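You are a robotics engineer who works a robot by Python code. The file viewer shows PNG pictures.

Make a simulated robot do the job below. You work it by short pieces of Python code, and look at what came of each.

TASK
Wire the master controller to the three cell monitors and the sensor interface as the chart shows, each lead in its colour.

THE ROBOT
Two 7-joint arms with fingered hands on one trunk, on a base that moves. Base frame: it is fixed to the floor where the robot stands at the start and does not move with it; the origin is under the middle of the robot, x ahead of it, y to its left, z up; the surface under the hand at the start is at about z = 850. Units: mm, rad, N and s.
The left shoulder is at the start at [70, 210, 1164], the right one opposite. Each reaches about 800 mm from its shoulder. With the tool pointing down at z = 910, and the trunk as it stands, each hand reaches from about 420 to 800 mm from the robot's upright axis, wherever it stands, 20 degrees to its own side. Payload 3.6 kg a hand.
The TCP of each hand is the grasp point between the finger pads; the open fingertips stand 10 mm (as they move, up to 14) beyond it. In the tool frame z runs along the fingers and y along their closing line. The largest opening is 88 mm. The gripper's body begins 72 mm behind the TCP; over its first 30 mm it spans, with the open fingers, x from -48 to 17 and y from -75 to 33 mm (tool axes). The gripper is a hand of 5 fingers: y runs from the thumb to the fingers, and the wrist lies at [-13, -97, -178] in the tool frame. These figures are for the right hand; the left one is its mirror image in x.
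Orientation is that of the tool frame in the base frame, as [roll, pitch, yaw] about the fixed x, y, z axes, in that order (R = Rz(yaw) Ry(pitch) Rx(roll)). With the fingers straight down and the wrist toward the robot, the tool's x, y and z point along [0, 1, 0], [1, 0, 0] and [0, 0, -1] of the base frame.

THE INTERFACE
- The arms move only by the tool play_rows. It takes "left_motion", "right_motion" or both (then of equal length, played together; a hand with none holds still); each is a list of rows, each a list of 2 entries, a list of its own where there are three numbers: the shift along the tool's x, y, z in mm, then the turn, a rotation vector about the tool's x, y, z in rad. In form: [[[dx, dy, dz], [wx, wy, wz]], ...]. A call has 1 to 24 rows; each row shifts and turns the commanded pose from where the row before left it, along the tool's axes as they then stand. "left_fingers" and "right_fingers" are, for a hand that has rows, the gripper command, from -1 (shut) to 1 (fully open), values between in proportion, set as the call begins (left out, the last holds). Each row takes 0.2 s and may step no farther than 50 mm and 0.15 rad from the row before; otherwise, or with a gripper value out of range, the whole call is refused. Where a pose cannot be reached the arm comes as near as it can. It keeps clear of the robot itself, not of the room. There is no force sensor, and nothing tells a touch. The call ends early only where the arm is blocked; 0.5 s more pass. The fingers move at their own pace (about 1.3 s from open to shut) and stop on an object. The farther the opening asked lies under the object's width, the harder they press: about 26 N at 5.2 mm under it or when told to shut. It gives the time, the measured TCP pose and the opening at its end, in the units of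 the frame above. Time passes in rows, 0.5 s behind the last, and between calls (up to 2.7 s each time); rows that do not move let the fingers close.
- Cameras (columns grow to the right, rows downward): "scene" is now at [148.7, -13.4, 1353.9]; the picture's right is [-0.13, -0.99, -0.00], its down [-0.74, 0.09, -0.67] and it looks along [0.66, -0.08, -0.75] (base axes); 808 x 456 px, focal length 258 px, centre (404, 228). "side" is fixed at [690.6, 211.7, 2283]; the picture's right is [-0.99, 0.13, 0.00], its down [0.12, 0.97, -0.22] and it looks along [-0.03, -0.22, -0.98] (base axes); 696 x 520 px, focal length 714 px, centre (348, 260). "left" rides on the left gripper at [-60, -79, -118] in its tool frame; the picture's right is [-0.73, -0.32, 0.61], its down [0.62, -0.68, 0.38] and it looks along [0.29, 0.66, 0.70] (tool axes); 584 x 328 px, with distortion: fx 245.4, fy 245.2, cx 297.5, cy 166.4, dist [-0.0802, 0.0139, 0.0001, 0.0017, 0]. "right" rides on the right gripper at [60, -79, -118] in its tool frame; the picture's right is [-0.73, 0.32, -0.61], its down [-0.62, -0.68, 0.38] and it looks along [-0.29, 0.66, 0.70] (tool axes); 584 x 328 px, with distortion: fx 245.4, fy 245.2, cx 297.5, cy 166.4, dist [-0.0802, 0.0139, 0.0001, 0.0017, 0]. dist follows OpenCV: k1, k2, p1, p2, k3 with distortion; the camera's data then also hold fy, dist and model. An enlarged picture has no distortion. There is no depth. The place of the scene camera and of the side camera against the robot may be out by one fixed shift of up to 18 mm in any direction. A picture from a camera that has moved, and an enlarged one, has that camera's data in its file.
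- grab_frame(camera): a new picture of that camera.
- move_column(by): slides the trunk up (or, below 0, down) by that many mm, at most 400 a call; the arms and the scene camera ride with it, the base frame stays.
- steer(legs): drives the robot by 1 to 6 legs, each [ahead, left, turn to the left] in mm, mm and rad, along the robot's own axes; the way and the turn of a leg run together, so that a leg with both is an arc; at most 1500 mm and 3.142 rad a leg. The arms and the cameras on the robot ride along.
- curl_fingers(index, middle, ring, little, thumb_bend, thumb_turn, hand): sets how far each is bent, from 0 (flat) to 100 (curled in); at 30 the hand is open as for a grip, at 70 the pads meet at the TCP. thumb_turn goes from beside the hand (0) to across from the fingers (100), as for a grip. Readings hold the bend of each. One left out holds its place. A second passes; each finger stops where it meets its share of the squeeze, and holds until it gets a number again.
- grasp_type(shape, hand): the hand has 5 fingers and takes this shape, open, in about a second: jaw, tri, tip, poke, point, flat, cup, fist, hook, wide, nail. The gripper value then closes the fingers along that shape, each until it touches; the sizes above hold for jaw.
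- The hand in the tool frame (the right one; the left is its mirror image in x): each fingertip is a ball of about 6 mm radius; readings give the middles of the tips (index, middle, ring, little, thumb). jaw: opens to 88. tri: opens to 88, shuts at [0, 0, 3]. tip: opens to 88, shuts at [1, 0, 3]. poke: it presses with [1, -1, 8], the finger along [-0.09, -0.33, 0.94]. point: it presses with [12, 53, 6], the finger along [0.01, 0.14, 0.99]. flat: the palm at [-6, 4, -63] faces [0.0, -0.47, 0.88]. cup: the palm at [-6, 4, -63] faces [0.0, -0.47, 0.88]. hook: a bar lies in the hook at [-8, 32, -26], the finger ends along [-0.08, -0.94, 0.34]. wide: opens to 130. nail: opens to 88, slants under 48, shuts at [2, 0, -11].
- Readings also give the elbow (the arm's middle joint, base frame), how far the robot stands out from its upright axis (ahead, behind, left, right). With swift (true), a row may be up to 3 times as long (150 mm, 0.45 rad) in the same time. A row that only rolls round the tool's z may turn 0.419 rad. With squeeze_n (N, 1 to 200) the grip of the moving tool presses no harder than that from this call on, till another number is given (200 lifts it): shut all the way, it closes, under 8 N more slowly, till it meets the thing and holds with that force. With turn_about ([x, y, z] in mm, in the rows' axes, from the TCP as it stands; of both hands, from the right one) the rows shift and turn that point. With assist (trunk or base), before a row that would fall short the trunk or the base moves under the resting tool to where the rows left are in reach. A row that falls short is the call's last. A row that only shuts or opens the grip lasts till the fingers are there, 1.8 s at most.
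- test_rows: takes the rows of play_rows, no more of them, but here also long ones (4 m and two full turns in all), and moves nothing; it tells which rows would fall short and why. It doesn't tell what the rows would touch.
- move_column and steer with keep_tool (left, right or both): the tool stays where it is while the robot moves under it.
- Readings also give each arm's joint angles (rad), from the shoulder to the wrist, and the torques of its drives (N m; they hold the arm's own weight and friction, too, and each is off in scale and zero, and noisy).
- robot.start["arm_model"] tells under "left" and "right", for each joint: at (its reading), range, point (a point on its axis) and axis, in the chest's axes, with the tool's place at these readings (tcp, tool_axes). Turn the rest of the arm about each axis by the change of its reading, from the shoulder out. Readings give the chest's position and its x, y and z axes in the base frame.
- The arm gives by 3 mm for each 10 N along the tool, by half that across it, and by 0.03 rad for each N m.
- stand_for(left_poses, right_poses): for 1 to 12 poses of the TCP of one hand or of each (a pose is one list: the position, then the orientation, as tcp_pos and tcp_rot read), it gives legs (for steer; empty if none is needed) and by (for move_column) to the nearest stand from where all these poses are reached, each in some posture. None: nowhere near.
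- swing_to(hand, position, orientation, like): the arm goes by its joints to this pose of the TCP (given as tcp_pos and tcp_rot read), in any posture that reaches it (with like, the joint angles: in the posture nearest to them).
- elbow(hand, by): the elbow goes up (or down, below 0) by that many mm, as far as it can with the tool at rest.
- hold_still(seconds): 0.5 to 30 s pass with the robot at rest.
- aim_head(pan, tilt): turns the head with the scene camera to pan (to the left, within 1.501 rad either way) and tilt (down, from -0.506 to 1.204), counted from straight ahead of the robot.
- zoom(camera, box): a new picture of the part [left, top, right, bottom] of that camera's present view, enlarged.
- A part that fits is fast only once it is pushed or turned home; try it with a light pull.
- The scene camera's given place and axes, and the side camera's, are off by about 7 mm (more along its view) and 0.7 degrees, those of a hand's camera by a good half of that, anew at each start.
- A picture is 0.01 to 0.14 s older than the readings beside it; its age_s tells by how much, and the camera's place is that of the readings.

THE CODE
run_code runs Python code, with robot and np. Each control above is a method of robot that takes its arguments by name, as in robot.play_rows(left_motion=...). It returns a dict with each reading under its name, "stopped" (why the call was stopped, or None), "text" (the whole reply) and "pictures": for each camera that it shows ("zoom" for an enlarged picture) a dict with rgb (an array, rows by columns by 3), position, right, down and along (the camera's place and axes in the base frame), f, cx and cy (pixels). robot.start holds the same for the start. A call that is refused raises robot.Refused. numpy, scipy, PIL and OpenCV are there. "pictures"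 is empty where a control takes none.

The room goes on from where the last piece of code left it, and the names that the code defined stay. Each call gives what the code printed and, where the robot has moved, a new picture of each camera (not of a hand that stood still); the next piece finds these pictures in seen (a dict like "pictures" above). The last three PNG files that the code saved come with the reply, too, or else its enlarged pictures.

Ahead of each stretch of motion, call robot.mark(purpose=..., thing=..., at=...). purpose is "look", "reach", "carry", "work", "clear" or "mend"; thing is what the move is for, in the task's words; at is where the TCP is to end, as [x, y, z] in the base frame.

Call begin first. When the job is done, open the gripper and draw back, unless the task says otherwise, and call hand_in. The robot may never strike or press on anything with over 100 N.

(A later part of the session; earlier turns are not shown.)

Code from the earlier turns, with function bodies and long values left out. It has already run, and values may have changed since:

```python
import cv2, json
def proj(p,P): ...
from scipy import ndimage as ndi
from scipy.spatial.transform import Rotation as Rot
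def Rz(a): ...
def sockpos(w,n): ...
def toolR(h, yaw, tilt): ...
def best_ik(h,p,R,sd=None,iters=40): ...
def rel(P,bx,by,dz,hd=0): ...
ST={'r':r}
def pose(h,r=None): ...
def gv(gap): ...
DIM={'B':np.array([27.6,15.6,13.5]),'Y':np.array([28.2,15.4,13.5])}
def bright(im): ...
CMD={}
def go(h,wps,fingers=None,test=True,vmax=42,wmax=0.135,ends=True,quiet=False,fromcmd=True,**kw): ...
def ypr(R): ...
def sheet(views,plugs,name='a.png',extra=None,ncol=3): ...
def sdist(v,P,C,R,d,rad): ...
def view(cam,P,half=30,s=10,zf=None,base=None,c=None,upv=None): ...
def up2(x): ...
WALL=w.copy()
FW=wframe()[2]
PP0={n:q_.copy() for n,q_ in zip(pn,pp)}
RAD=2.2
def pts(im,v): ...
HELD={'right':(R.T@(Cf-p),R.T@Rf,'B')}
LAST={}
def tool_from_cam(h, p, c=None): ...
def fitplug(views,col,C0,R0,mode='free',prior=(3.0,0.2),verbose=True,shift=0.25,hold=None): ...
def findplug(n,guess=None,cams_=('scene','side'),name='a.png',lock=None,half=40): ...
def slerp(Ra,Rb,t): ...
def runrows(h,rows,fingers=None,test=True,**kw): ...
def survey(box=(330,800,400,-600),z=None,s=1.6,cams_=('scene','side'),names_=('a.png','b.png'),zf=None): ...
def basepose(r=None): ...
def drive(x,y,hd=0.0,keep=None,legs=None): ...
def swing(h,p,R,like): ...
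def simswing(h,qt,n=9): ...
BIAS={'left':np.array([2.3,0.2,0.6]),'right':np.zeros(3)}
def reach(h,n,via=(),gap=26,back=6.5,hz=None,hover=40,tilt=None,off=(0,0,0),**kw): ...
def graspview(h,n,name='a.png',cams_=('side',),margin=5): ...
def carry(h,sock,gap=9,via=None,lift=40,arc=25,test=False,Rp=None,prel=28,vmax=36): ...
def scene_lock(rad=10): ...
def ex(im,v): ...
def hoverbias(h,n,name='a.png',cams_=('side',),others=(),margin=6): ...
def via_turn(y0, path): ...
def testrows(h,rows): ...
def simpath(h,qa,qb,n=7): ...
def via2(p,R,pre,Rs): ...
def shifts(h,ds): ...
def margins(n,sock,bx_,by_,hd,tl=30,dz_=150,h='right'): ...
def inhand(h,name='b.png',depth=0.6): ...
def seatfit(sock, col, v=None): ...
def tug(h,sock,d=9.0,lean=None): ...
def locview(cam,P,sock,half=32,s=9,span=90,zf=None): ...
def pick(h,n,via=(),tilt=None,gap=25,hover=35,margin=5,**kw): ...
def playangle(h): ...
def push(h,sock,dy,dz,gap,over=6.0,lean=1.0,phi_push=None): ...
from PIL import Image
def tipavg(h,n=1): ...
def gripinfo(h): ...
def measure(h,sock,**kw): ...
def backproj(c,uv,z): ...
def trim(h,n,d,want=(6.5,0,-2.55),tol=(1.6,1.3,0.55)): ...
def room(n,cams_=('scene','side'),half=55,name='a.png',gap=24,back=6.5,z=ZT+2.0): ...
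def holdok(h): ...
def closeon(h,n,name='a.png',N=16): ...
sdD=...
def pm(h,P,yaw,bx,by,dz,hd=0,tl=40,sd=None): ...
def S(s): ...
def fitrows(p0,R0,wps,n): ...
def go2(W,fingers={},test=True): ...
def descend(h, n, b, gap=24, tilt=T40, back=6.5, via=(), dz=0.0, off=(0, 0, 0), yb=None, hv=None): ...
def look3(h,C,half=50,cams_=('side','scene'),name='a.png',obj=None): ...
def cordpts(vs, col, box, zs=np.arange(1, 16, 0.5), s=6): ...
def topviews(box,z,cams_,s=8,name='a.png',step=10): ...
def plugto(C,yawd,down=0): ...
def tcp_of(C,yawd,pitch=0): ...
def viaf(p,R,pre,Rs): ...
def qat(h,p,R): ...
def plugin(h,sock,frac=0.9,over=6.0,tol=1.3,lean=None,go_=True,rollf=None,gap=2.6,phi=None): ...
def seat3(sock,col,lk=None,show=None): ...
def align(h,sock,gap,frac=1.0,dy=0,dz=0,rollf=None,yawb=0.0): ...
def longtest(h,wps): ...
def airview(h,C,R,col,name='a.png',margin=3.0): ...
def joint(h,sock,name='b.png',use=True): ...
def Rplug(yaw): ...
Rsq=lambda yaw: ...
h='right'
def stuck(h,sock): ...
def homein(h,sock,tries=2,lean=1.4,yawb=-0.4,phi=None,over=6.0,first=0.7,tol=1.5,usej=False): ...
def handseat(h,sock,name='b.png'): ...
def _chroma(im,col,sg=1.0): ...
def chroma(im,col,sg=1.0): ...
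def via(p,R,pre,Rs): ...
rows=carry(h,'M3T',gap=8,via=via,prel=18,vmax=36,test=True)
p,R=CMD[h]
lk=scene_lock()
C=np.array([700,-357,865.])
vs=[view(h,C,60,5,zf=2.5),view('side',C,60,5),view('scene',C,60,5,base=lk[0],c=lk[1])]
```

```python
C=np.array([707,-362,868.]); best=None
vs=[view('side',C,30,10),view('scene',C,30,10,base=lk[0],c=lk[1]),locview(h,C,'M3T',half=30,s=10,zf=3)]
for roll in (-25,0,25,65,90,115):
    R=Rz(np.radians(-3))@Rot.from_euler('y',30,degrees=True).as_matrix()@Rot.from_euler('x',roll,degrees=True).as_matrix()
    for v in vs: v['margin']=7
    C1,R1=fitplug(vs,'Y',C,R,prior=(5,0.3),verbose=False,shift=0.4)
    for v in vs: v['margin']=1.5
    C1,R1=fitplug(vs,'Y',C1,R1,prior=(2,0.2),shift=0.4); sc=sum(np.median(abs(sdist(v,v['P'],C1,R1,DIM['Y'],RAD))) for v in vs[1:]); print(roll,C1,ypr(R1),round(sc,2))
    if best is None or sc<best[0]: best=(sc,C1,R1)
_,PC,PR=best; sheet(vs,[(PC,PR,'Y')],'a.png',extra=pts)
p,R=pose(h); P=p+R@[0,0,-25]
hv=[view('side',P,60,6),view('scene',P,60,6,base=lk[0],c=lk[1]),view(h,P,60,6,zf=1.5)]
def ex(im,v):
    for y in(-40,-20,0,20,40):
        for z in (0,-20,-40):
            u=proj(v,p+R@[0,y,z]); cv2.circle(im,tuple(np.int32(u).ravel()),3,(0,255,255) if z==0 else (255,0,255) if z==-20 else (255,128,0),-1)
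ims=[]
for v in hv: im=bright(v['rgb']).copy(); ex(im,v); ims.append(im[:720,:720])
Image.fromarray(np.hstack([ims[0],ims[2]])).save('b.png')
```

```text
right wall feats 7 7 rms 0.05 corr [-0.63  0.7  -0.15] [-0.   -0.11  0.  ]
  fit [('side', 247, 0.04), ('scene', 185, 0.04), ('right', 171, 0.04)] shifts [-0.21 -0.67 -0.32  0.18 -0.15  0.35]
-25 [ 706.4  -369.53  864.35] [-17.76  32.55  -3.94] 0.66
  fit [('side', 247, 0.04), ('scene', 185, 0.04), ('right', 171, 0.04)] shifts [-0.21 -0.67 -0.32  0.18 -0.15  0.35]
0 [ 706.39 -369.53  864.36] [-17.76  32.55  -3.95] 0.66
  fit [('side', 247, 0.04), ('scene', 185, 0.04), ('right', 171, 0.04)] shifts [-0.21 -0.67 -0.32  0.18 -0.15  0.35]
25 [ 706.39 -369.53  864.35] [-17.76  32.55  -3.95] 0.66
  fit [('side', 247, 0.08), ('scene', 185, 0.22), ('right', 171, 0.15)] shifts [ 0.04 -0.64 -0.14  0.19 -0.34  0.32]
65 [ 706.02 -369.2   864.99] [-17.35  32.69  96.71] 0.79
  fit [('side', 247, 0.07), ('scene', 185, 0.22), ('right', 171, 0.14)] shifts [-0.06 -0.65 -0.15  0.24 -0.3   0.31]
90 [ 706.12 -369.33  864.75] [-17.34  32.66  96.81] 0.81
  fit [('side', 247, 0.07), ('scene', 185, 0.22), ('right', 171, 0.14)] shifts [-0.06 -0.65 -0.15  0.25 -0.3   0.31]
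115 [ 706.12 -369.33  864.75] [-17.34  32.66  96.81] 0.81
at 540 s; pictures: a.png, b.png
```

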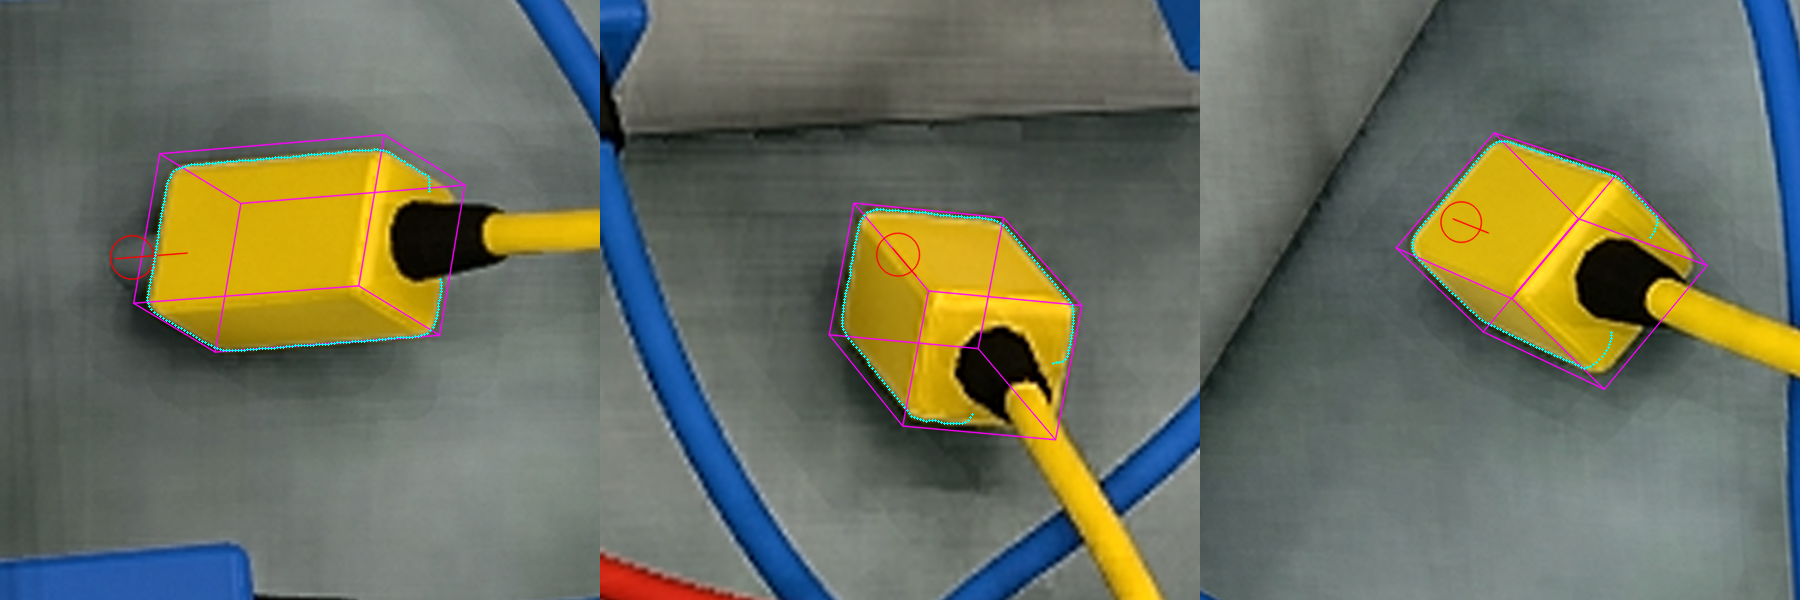

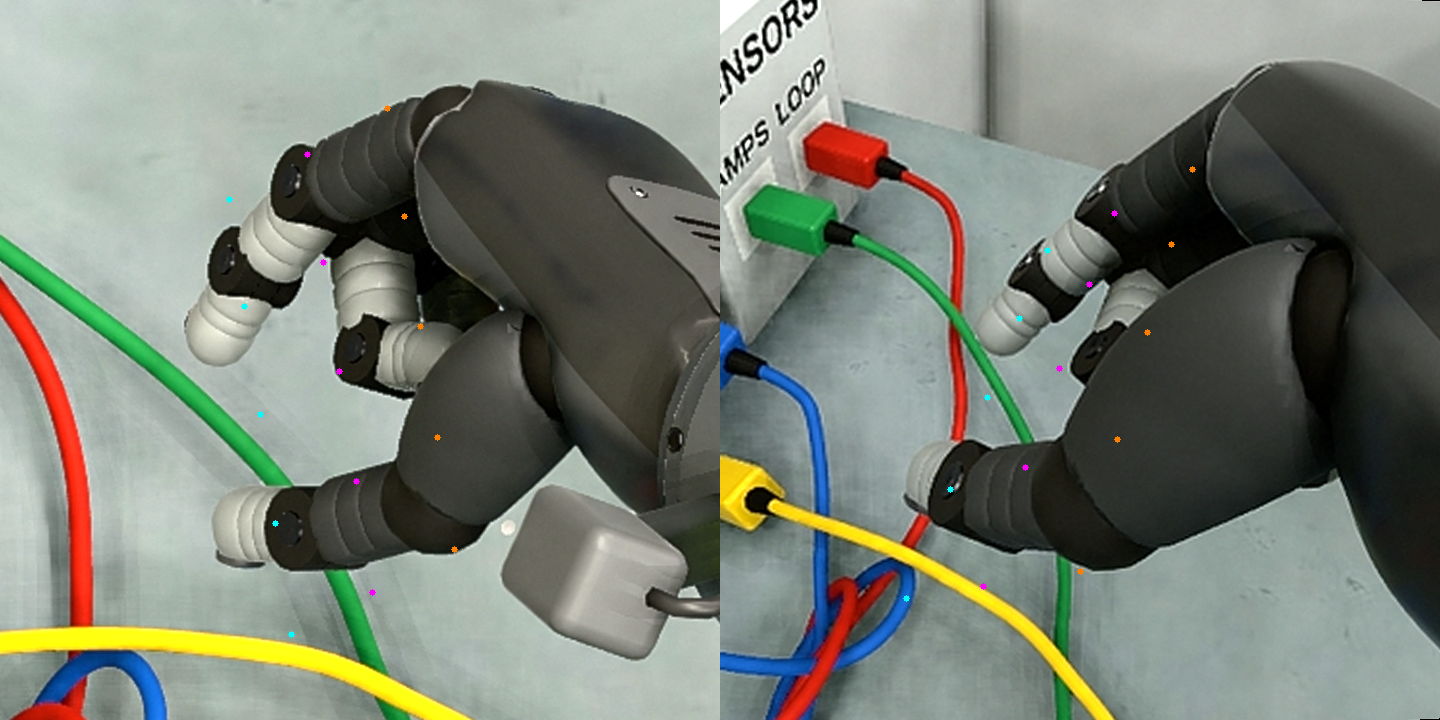

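```python
Cc=np.array([635,-350,878.])
tv=[view('side',Cc,95,6),view('scene',Cc,95,6,base=lk[0],c=lk[1]),locview(h,Cc,'M3T',half=95,s=6,zf=1.5)]
def carve(col,xs,ys,zs,views,need=None):
    G=np.stack(np.meshgrid(xs,ys,zs,indexing='ij'),-1).reshape(-1,3); sc=np.zeros(len(G)); cnt=np.zeros(len(G))
    for v in views:
        c,ok=_chroma(v['rgb'],col,0.8); ok=ok&(c>15); dt=ndi.distance_transform_edt(ok)/v['s']
        u=proj(v,G); i=np.clip(u[:,1].astype(int),0,ok.shape[0]-1); j=np.clip(u[:,0].astype(int),0,ok.shape[1]-1)
        d=dt[i,j]; sc+=np.minimum(d,2.0); cnt+=d>0
    return G,sc,cnt
G,sc,cnt=carve('Y',np.arange(560,690,10.),np.arange(-385,-310,0.5),np.arange(851,905,0.5),tv)
for x in np.arange(560,690,10.):
    m=(G[:,0]==x); k=np.argmax(sc[m]); print('Y',G[m][k],round(sc[m][k],1),cnt[m][k])
G,sc,cnt=carve('B',np.arange(655,705,0.5),np.arange(-395,-340,10.),np.arange(860,905,0.5),tv)
for y in np.arange(-395,-340,10.):
    m=(G[:,1]==y); k=np.argmax(sc[m]); print('B3',G[m][k],round(sc[m][k],1),cnt[m][k])
G,sc,cnt=carve('B',np.arange(622,655,6.),np.arange(-375,-335,0.5),np.arange(855,905,0.5),tv)
for x in np.arange(622,655,6.):
    m=(G[:,0]==x); k=np.argmax(sc[m]); print('B4',G[m][k],round(sc[m][k],1),cnt[m][k])
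G,sc,cnt=carve('R',np.arange(625,670,0.5),np.arange(-400,-335,15.),np.arange(855,905,0.5),tv)
for y in np.arange(-400,-335,15.):
    m=(G[:,1]==y); k=np.argmax(sc[m]); print('R',G[m][k],round(sc[m][k],1),cnt[m][k])
Image.fromarray(np.hstack([cv2.resize(bright(v['rgb']),(640,640),interpolation=cv2.INTER_AREA) for v in tv])).save('a.png')
```

```text
right wall feats 7 7 rms 0.05 corr [-0.63  0.7  -0.11] [-0.01 -0.12 -0.01]
Y [ 560.  -316.   868.5] 4.0 2.0
Y [ 570. -326.  874.] 6.0 3.0
Y [ 580.  -335.5  874.5] 6.0 3.0
Y [ 590.  -343.   873.5] 6.0 3.0
Y [ 600. -349.  876.] 6.0 3.0
Y [ 610.  -348.   889.5] 5.9 3.0
Y [ 620. -350.  892.] 5.7 3.0
Y [ 630.  -352.   892.5] 5.6 3.0
Y [ 640.  -353.5  893.5] 5.6 3.0
Y [ 650.  -356.5  889.5] 5.8 3.0
Y [ 660.  -356.5  889.5] 5.6 3.0
Y [ 670.  -359.5  884.5] 5.1 3.0
Y [ 680.  -360.5  882.5] 5.6 3.0
B3 [ 690. -395.  888.] 6.0 3.0
B3 [ 681.5 -385.   890.5] 5.5 3.0
B3 [ 676. -375.  886.] 5.7 3.0
B3 [ 671.5 -365.   883.5] 4.8 3.0
B3 [ 668. -355.  877.] 5.9 3.0
B3 [ 664.  -345.   876.5] 4.0 3.0
B4 [ 622. -375.  855.] 0.0 0.0
B4 [ 628.  -337.5  904.5] 0.8 1.0
B4 [ 634.  -338.5  899. ] 4.2 3.0
B4 [ 640.  -351.5  887. ] 4.8 3.0
B4 [ 646.  -354.   881.5] 4.8 3.0
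B4 [ 652. -352.  875.] 5.4 3.0
R [ 644.  -400.   881.5] 2.4 2.0
R [ 643.5 -385.   874.5] 3.7 2.0
R [ 644.5 -370.   875. ] 5.1 3.0
R [ 653.5 -355.   857. ] 3.9 2.0
R [ 650.5 -340.   889.5] 6.0 3.0
at 540 s; pictures: a.png
```

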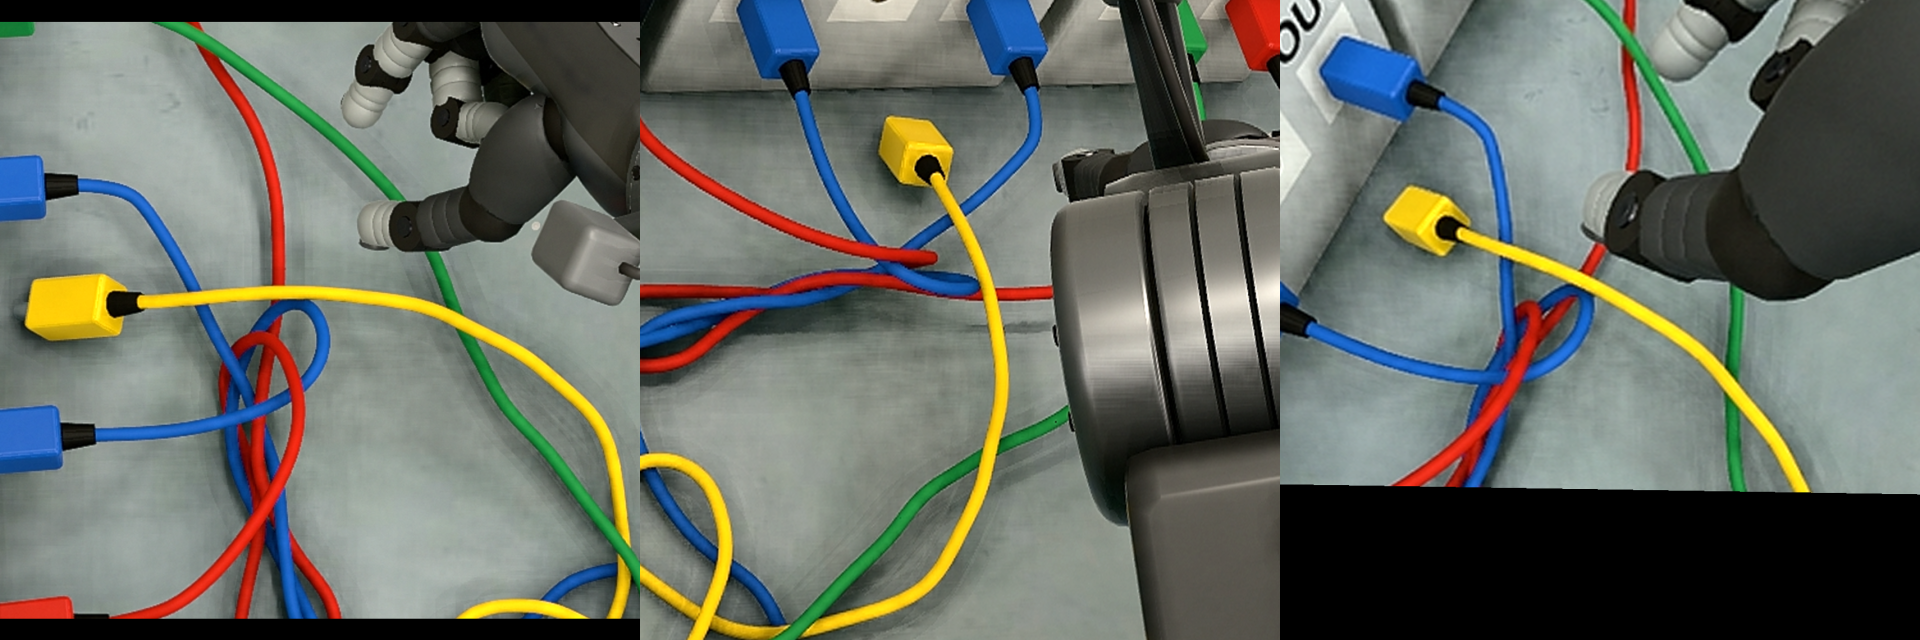

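```python
findplug('Y3b',(495,-27,93),name='a.png',lock=lk)
qn=np.array(ST['r']['right_joint angles']); Ptip=PC-PR[:,0]*20.0; print(Ptip)
for by_ in (85,150,190,220):
    out=[]
    for relt in (48,55):
        Rt=PR@toolR(h,0,np.radians(relt)); out.append(round(float(best_ik(h,rel(Ptip-Rt@[0.5,0,3],105,by_,150,0),Rt,[qn]+sdD)[0]),2))
    out.append(pm(h,sockpos(WALL,'M3T')-FW*20,-3,105,by_,150,0,45)[0]); out.append(pm(h,sockpos(WALL,'TC')-FW*16,-3,105,by_,150,0,38)[0])
    q=PP0['Y3b']; out.append(pm(h,[q[0],q[1],860],np.degrees(q[2]),105,by_,150,0,40,sd=[np.array([-0.05,0.5,-0.3,1.7,1.2,-0.9,0.0])])[0])
    print(by_,out)
```

```text
fit [('scene', 303, 0.04), ('side', 294, 0.05)] shifts [-0.03 -0.11  0.09 -0.03]
Y3b [496.75 -26.55 857.38] yaw 95.5 | free fit [496.76 -26.58 857.17] [95.53 -0.57  0.22]
[ 690.34 -364.39  875.11]
85 [0.29, 0.33, 0.5, 0.21, 0.66]
150 [0.34, 0.4, 0.6, 0.29, 0.71]
190 [-1.0, 0.46, 0.68, 0.34, 0.76]
220 [-1.0, 0.19, 0.74, 0.38, 0.71]
at 540 s; pictures: a.png
```

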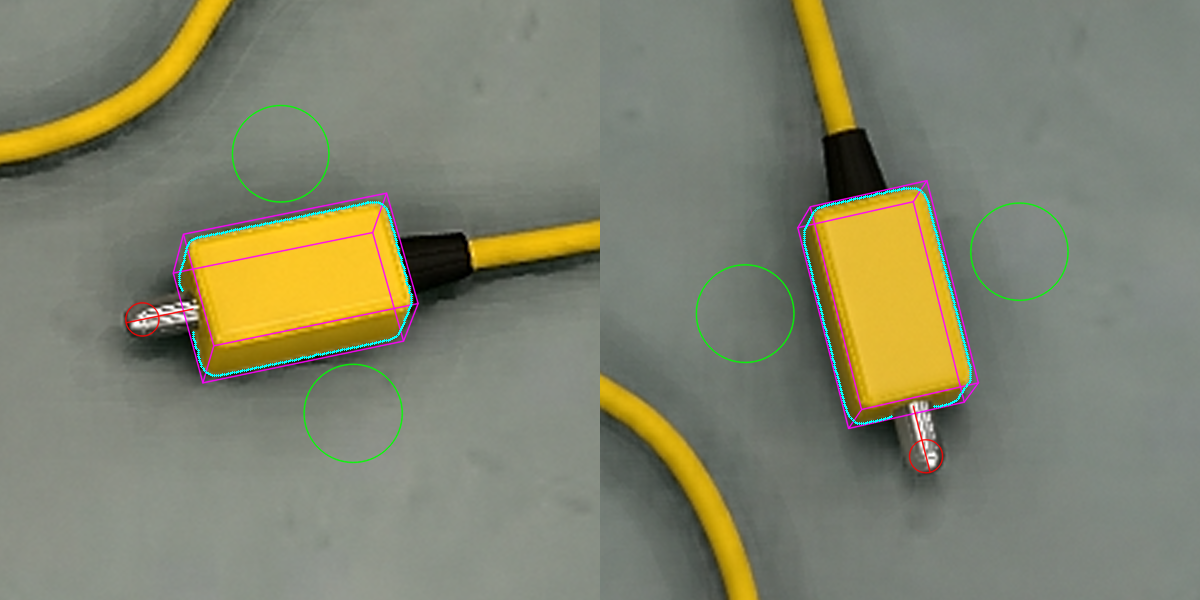

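```python
Rg=PR@toolR(h,np.radians(-2),np.radians(44)); Pt=PC-PR[:,0]*8.0; Pg=Pt-Rg@np.array([0.5,0,3.0]); b=np.array([1.0,1.0,0.8]); up_=np.array([-0.1,0.03,1.0])
p0,R0=CMD[h]; robot.mark(purpose='mend',thing='yellow plug that slipped',at=Pg.tolist())
wps=[(np.array([672,-362,945.]),slerp(R0,Rg,0.75)),(Pg+up_*38-b,Rg)]
print(Pg,longtest(h,wps+[(Pg-b,Rg)])[0])
go(h,wps,fingers=gv(20.5),vmax=28)
def airview(h,C,R,col,name='a.png',margin=3.0,half=42):
    vs=[view(h,C,half,300/half,zf=2.5),view('side',C,half,300/half)]
    v=vs[0]; v['margin']=margin; los=(C-v['position'])/np.linalg.norm(C-v['position'])
    C1,R1=fitplug([v],col,C,R,prior=(3,0.06),shift=0.02,hold=(los,1.0),verbose=False); v['margin']=1.0
    C1,R1=fitplug([v],col,C1,R1,prior=(1.5,0.06),shift=0.02,hold=(los,1.0))
    pw,Rw=tool_from_cam(h,v['tiles'][0]); t=np.array(ST['r'][h+'_fingertips']); mid=pw+Rw@np.array([0.5,0,3.0])
    print('  plug minus tips (plug axes)',R1.T@(C1-mid),'seen minus known',C1-C,'ypr',ypr(R1),'b',pw+(C-C1)-CMD[h][0])
    sheet(vs,[(C1,R1,col)],name,extra=pts); LAST['gv']=(Rw.T@(C1-pw),Rw.T@R1,col); return R1.T@(C1-mid),C1,R1
d,Ca,Ra=airview(h,PC,PR,'Y'); print(ST['r']['right_fingertips'])
```

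```text
[ 699.   -366.94  871.49] every row is in reach
right pos [693.7, -365.0, 908.4] gap 21.5 q [0.737, 0.093, 0.363, 0.826, -0.906, -1.381, 1.693] stopped None base [106.5, 84.7, 0.006] chest [106.2, 87.8, 1313.8]
  err [-0.5   1.8  -0.29] [0.05 0.   0.23] 6 rows
  fit [('right', 273, 0.06)] shifts [ 0. -0.]
  plug minus tips (plug axes) [ 31.58   0.5  -27.41] seen minus known [-1.96 -2.46  1.07] ypr [-18.08  32.26  -3.96] b [ 0.16  2.88 -1.49]
[[0.7, 17.0, 2.7], [-7.1, -3.7, -39.0], [-20.7, -5.8, -46.5], [-30.2, -6.5, -52.4], [0.1, -17.1, 3.1]]
at 542 s; pictures: scene, right, side, a.png
```

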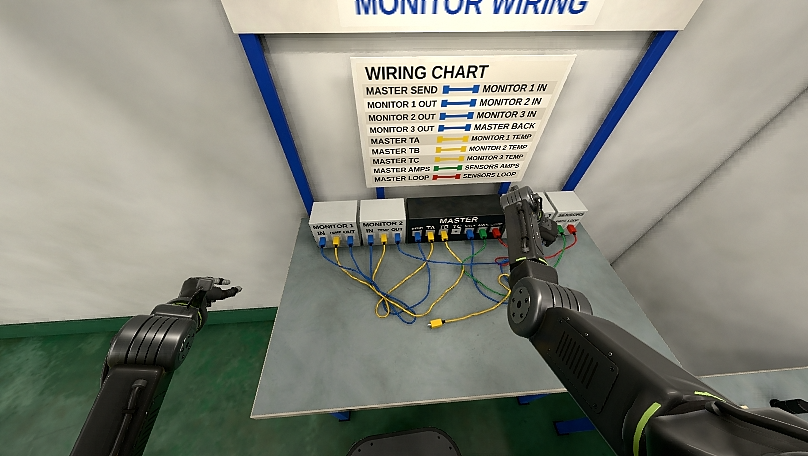

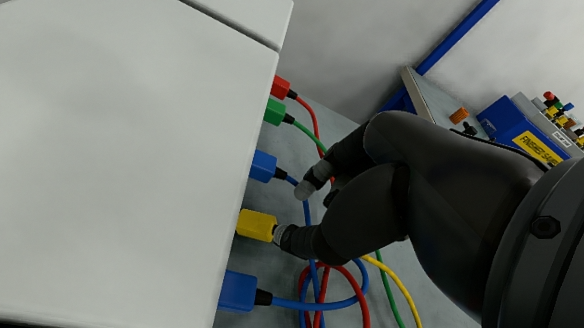

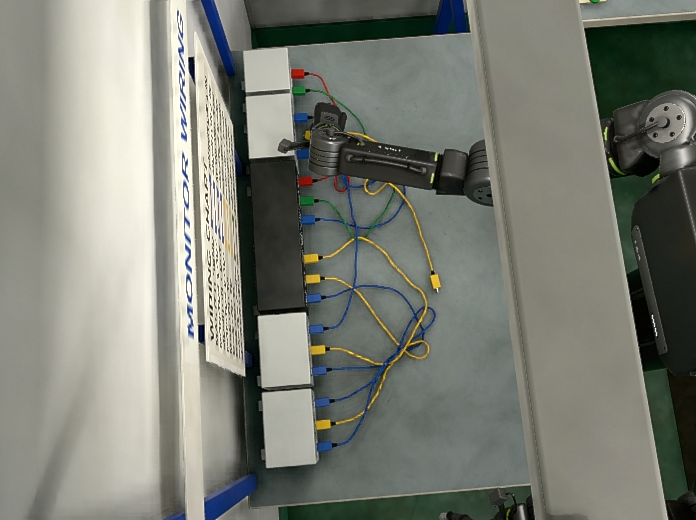

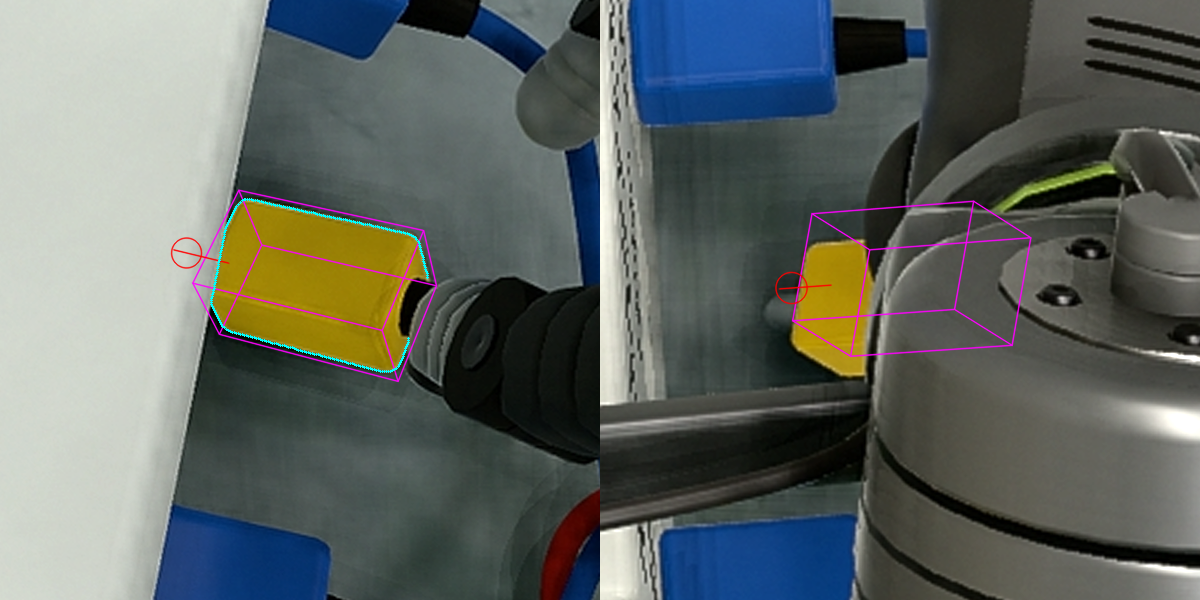

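```python
import inspect
print(pose('right'))
print(PC,PR)
```

```text
(array([ 693.7, -365. ,  908.4]), array([[ 0.94, -0.29,  0.17],
       [-0.27, -0.95, -0.13],
       [ 0.2 ,  0.08, -0.98]]))
[ 706.4  -369.53  864.35] [[ 0.8   0.27  0.53]
 [-0.26  0.96 -0.1 ]
 [-0.54 -0.06  0.84]]
at 542 s; pictures: none, as the robot has not moved
```

```python
d,C1,R1=airview(h,PC,PR,'Y')
from PIL import Image
fr=robot.grab_frame(camera='right')
Image.fromarray(fr['pictures']['right']['rgb']).resize((1168,656)).save('b.png')
z=robot.zoom(camera='side',box=[300,250,460,370]) if False else None
vs=[view('scene',PC,70,300/70),view('side',PC,70,300/70)]
sheet(vs,[(PC,PR,'Y')],'c.png',extra=pts)
```

```text
  fit [('right', 273, 0.06)] shifts [ 0. -0.]
  plug minus tips (plug axes) [ 31.57   0.52 -27.41] seen minus known [-1.97 -2.45  1.08] ypr [-18.04  32.24  -4.01] b [ 0.16  2.87 -1.5 ]
at 542 s; pictures: a.png, b.png, c.png
```

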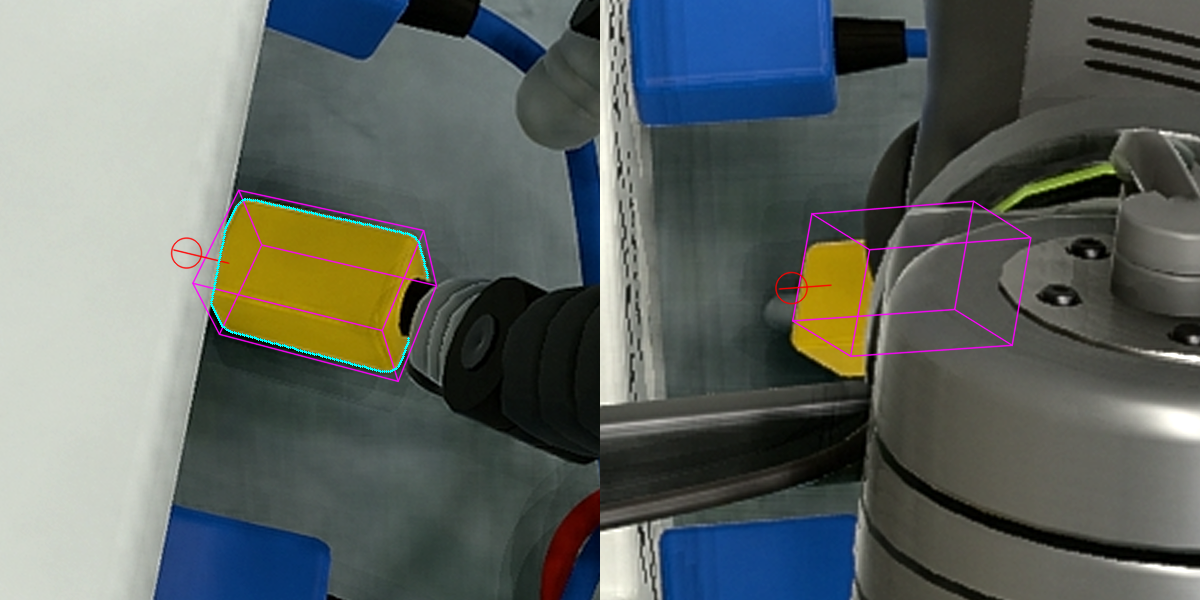

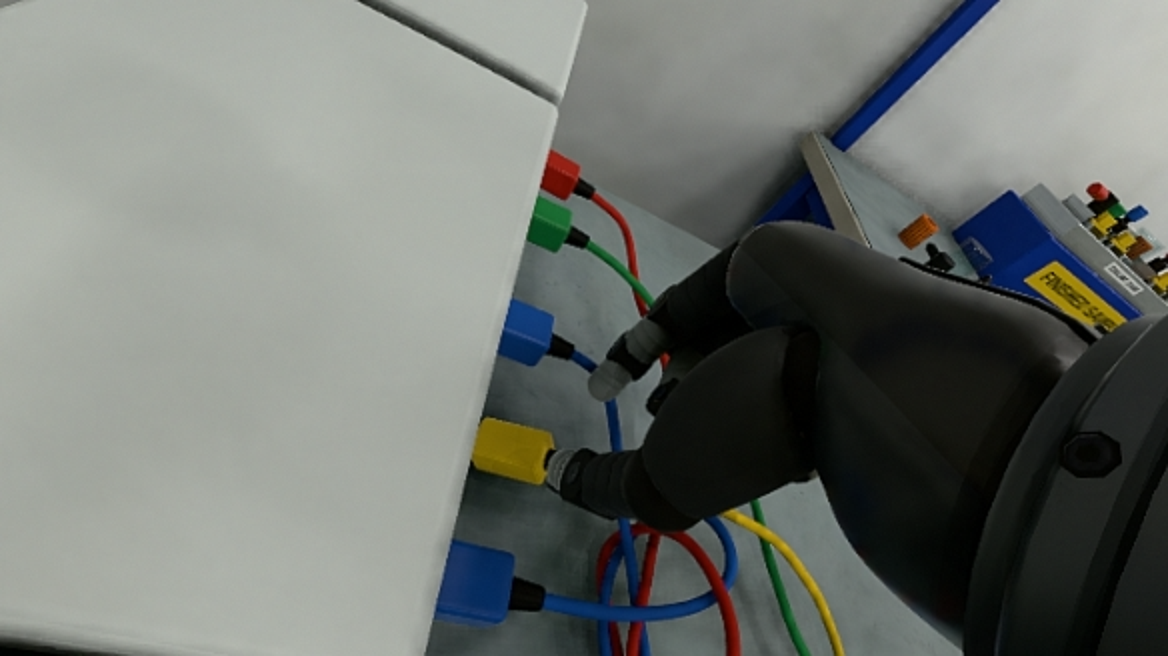

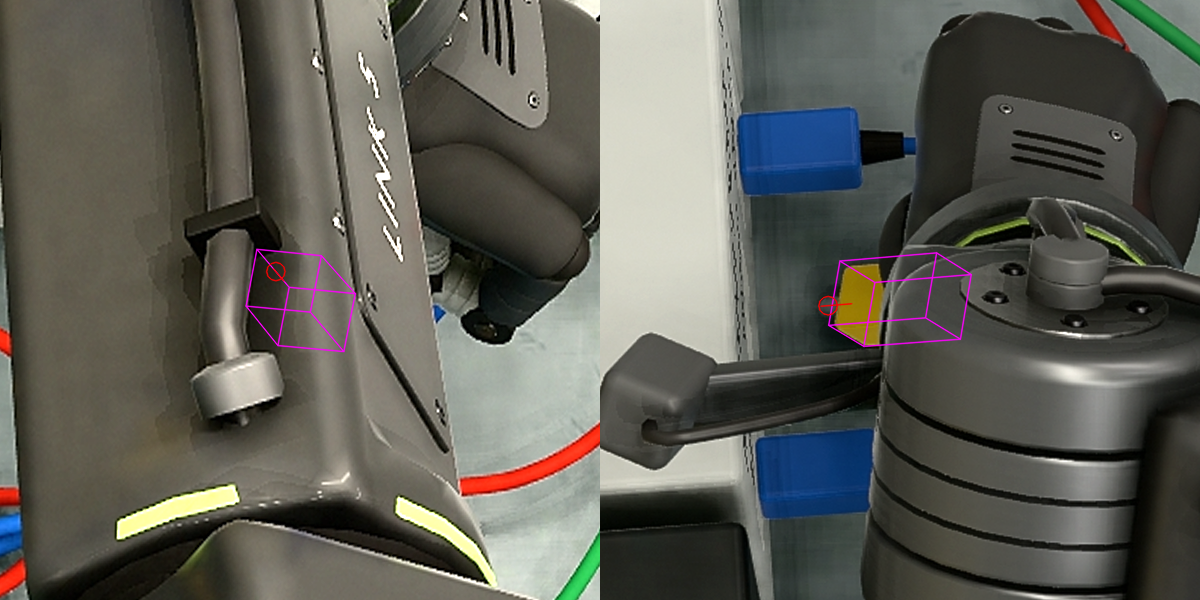

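```python
p,R=CMD[h]
dw=R1@(d-np.array([7.5,0,0])); print(dw, DIM['Y'])
Pfin=p+dw
robot.mark(purpose='mend',thing='yellow lead plug for MONITOR 3 TEMP',at=Pfin.tolist())
r=go(h,[(p+dw*0.55,R)],vmax=9)
try:
    d2,C2,R2=airview(h,PC,PR,'Y')
except Exception as e: print(e)
fr=robot.grab_frame(camera='right')
Image.fromarray(fr['pictures']['right']['rgb']).resize((1168,656)).save('b.png')
print(ST['r']['right_joint angles'])
```

```text
[  5.03  -3.11 -36.  ] [28.05 16.1  14.2 ]
right pos [697.1, -367.8, 889.7] gap 20.8 q [0.775, 0.115, 0.354, 0.684, -0.915, -1.316, 1.77] stopped None base [106.5, 84.7, 0.006] chest [106.1, 88.0, 1313.8]
  err [0.13 0.71 0.81] [ 0.04 -0.    0.23] 3 rows
  fit [('right', 122, 0.58)] shifts [0. 0.]
  plug minus tips (plug axes) [ 17.78   0.97 -14.25] seen minus known [-1.24 -1.77  1.3 ] ypr [-15.4   30.93  -5.88] b [ 0.95  2.09 -0.32]
[0.775, 0.115, 0.354, 0.684, -0.915, -1.316, 1.77]
at 543 s; pictures: scene, right, side, a.png, b.png
```

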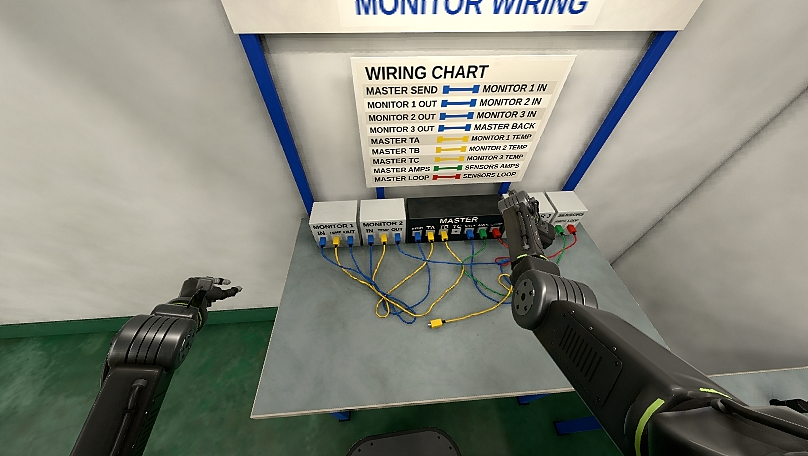

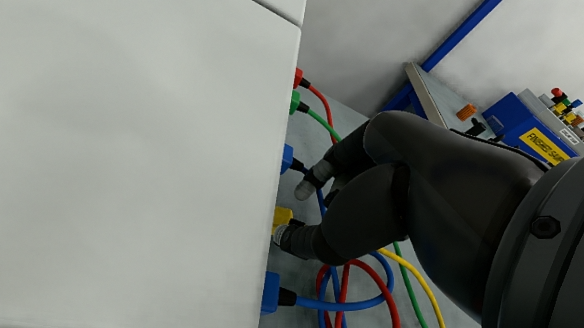

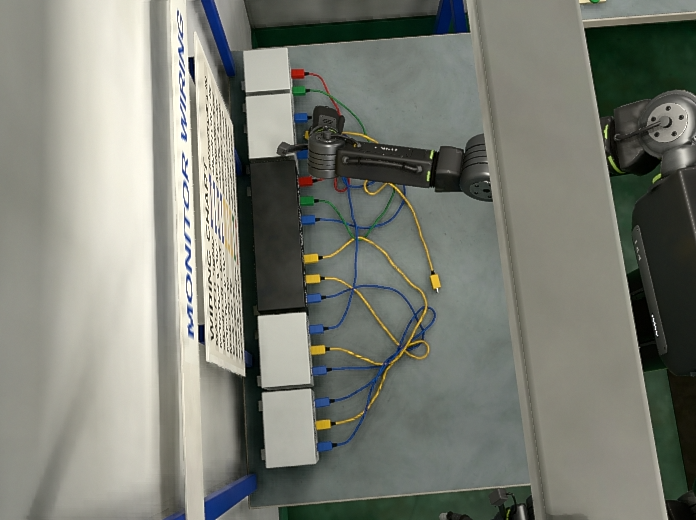

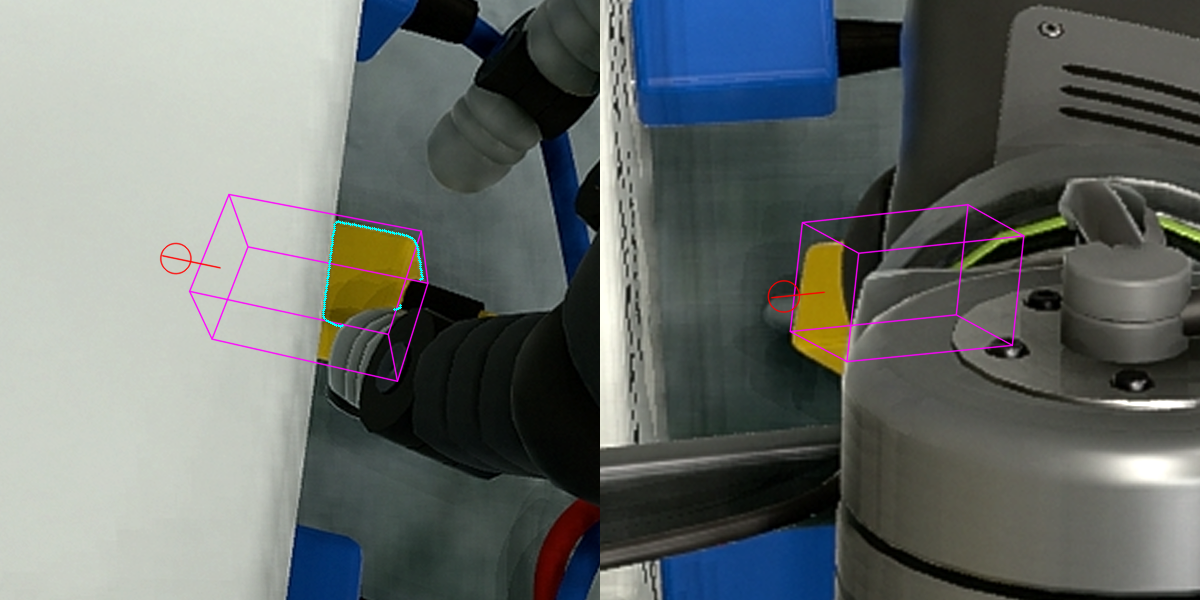

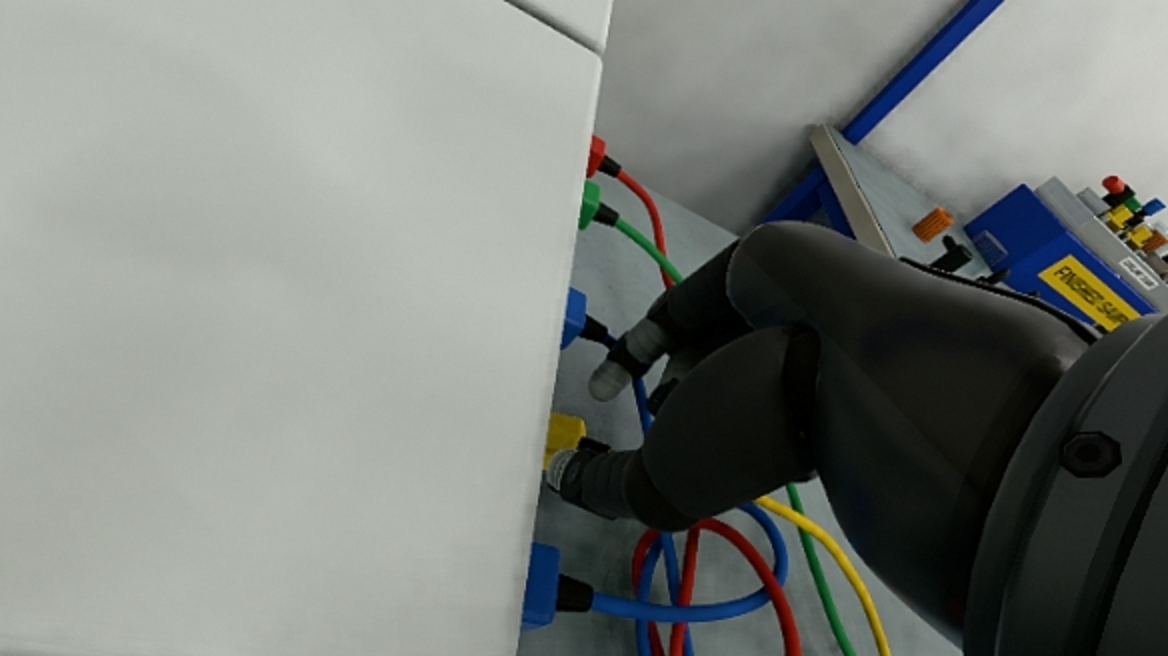

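```python
r=go(h,[(Pfin+[0,0,-0.9],R)],vmax=7)
vs=[view(h,PC,42,300/42,zf=2.5),view('side',PC,42,300/42),view('left',PC,60,300/60,zf=6)]
sheet(vs,[(PC,PR,'Y')],'a.png',extra=pts)
fr=robot.grab_frame(camera='right')
Image.fromarray(fr['pictures']['right']['rgb']).resize((1168,656)).save('b.png')
print(ST['r']['right_joint angles'], ST['r']['right_fingertips'])
```

```text
right pos [700.2, -368.6, 872.2] gap 19.7 q [0.841, 0.147, 0.337, 0.487, -0.935, -1.241, 1.873] stopped None base [106.5, 84.7, 0.006] chest [107.0, 88.3, 1313.0]
  err [0.97 1.31 0.41] [-0.06  0.03  0.2 ] 3 rows
[0.841, 0.147, 0.337, 0.487, -0.935, -1.241, 1.873] [[-0.4, 16.1, 3.3], [-7.1, -3.7, -39.0], [-20.7, -5.8, -46.5], [-30.2, -6.5, -52.4], [0.1, -17.1, 3.1]]
at 544 s; pictures: scene, right, side, a.png, b.png
```

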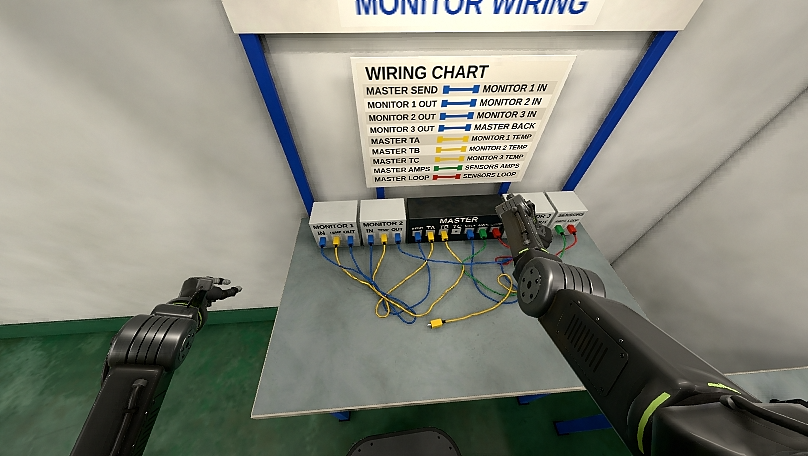

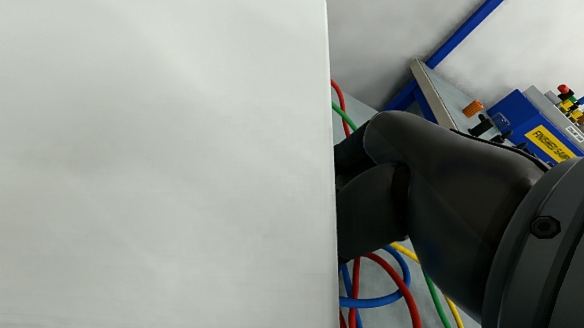

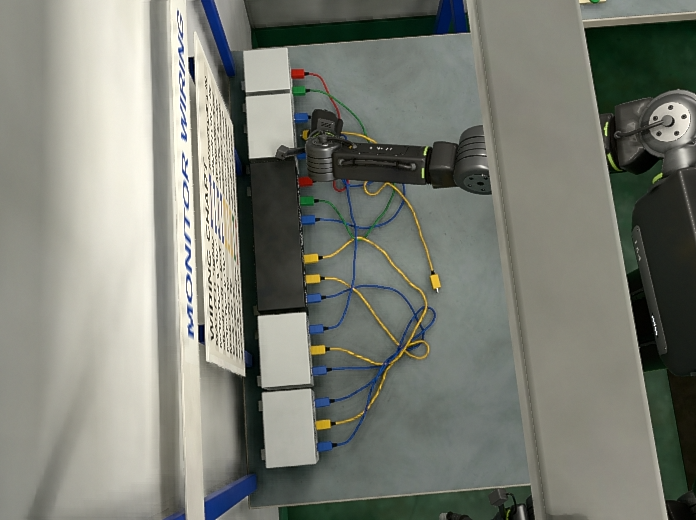

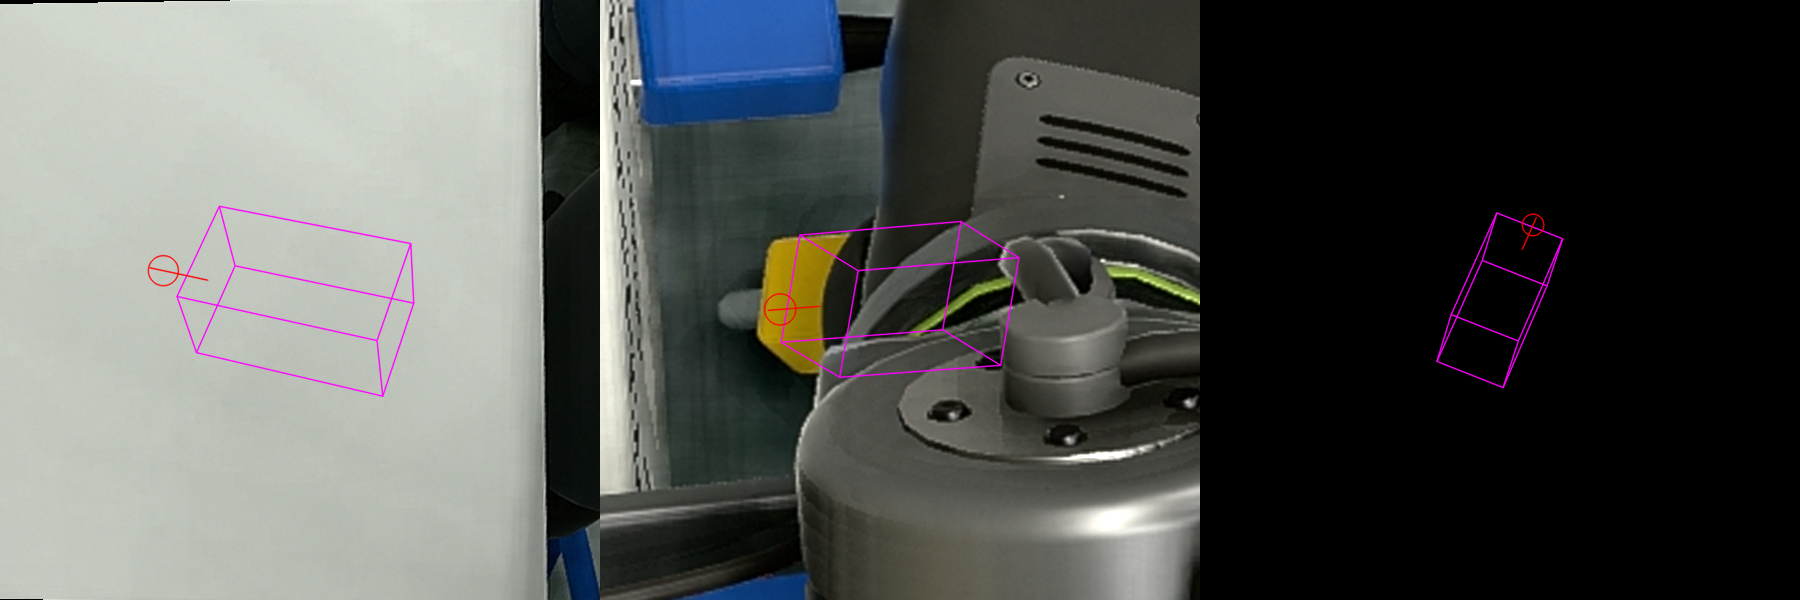

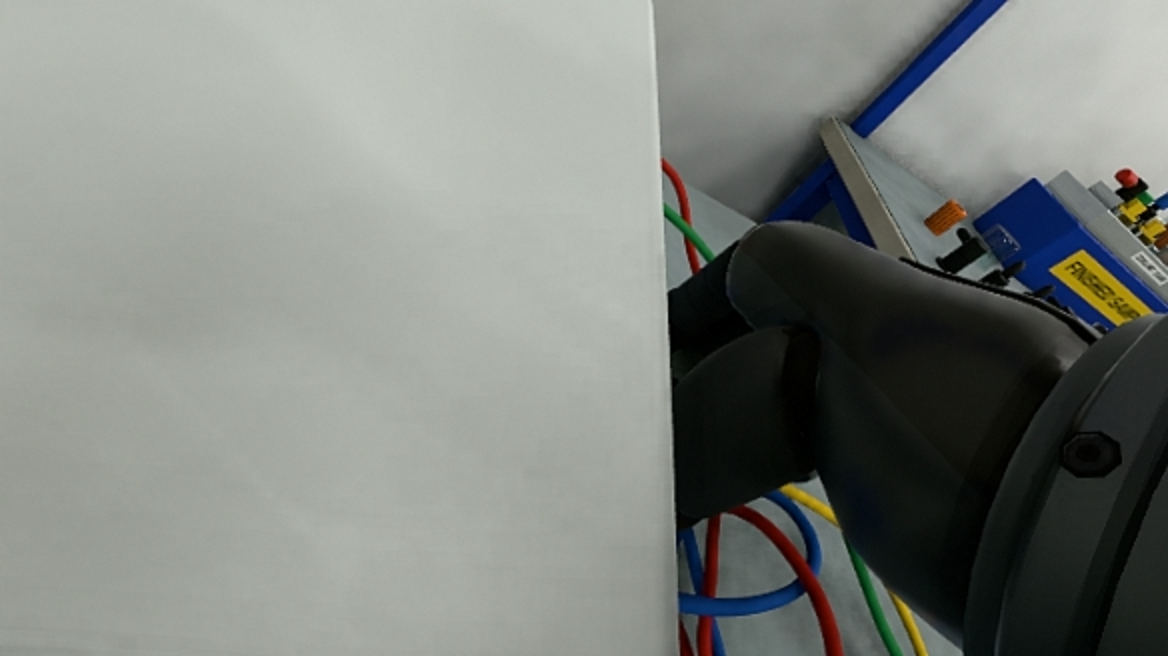

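```python
v=view('side',PC+[5,-10,10],45,600/45/2*1.0)
vs=[view('side',PC+[10,0,0],25,300/25),view('side',sockpos(WALL,'M3OUT')-FW*20,30,10),view('scene',PC,110,300/110)]
sheet(vs,[],'a.png')
```

```text
at 544 s; pictures: a.png
```

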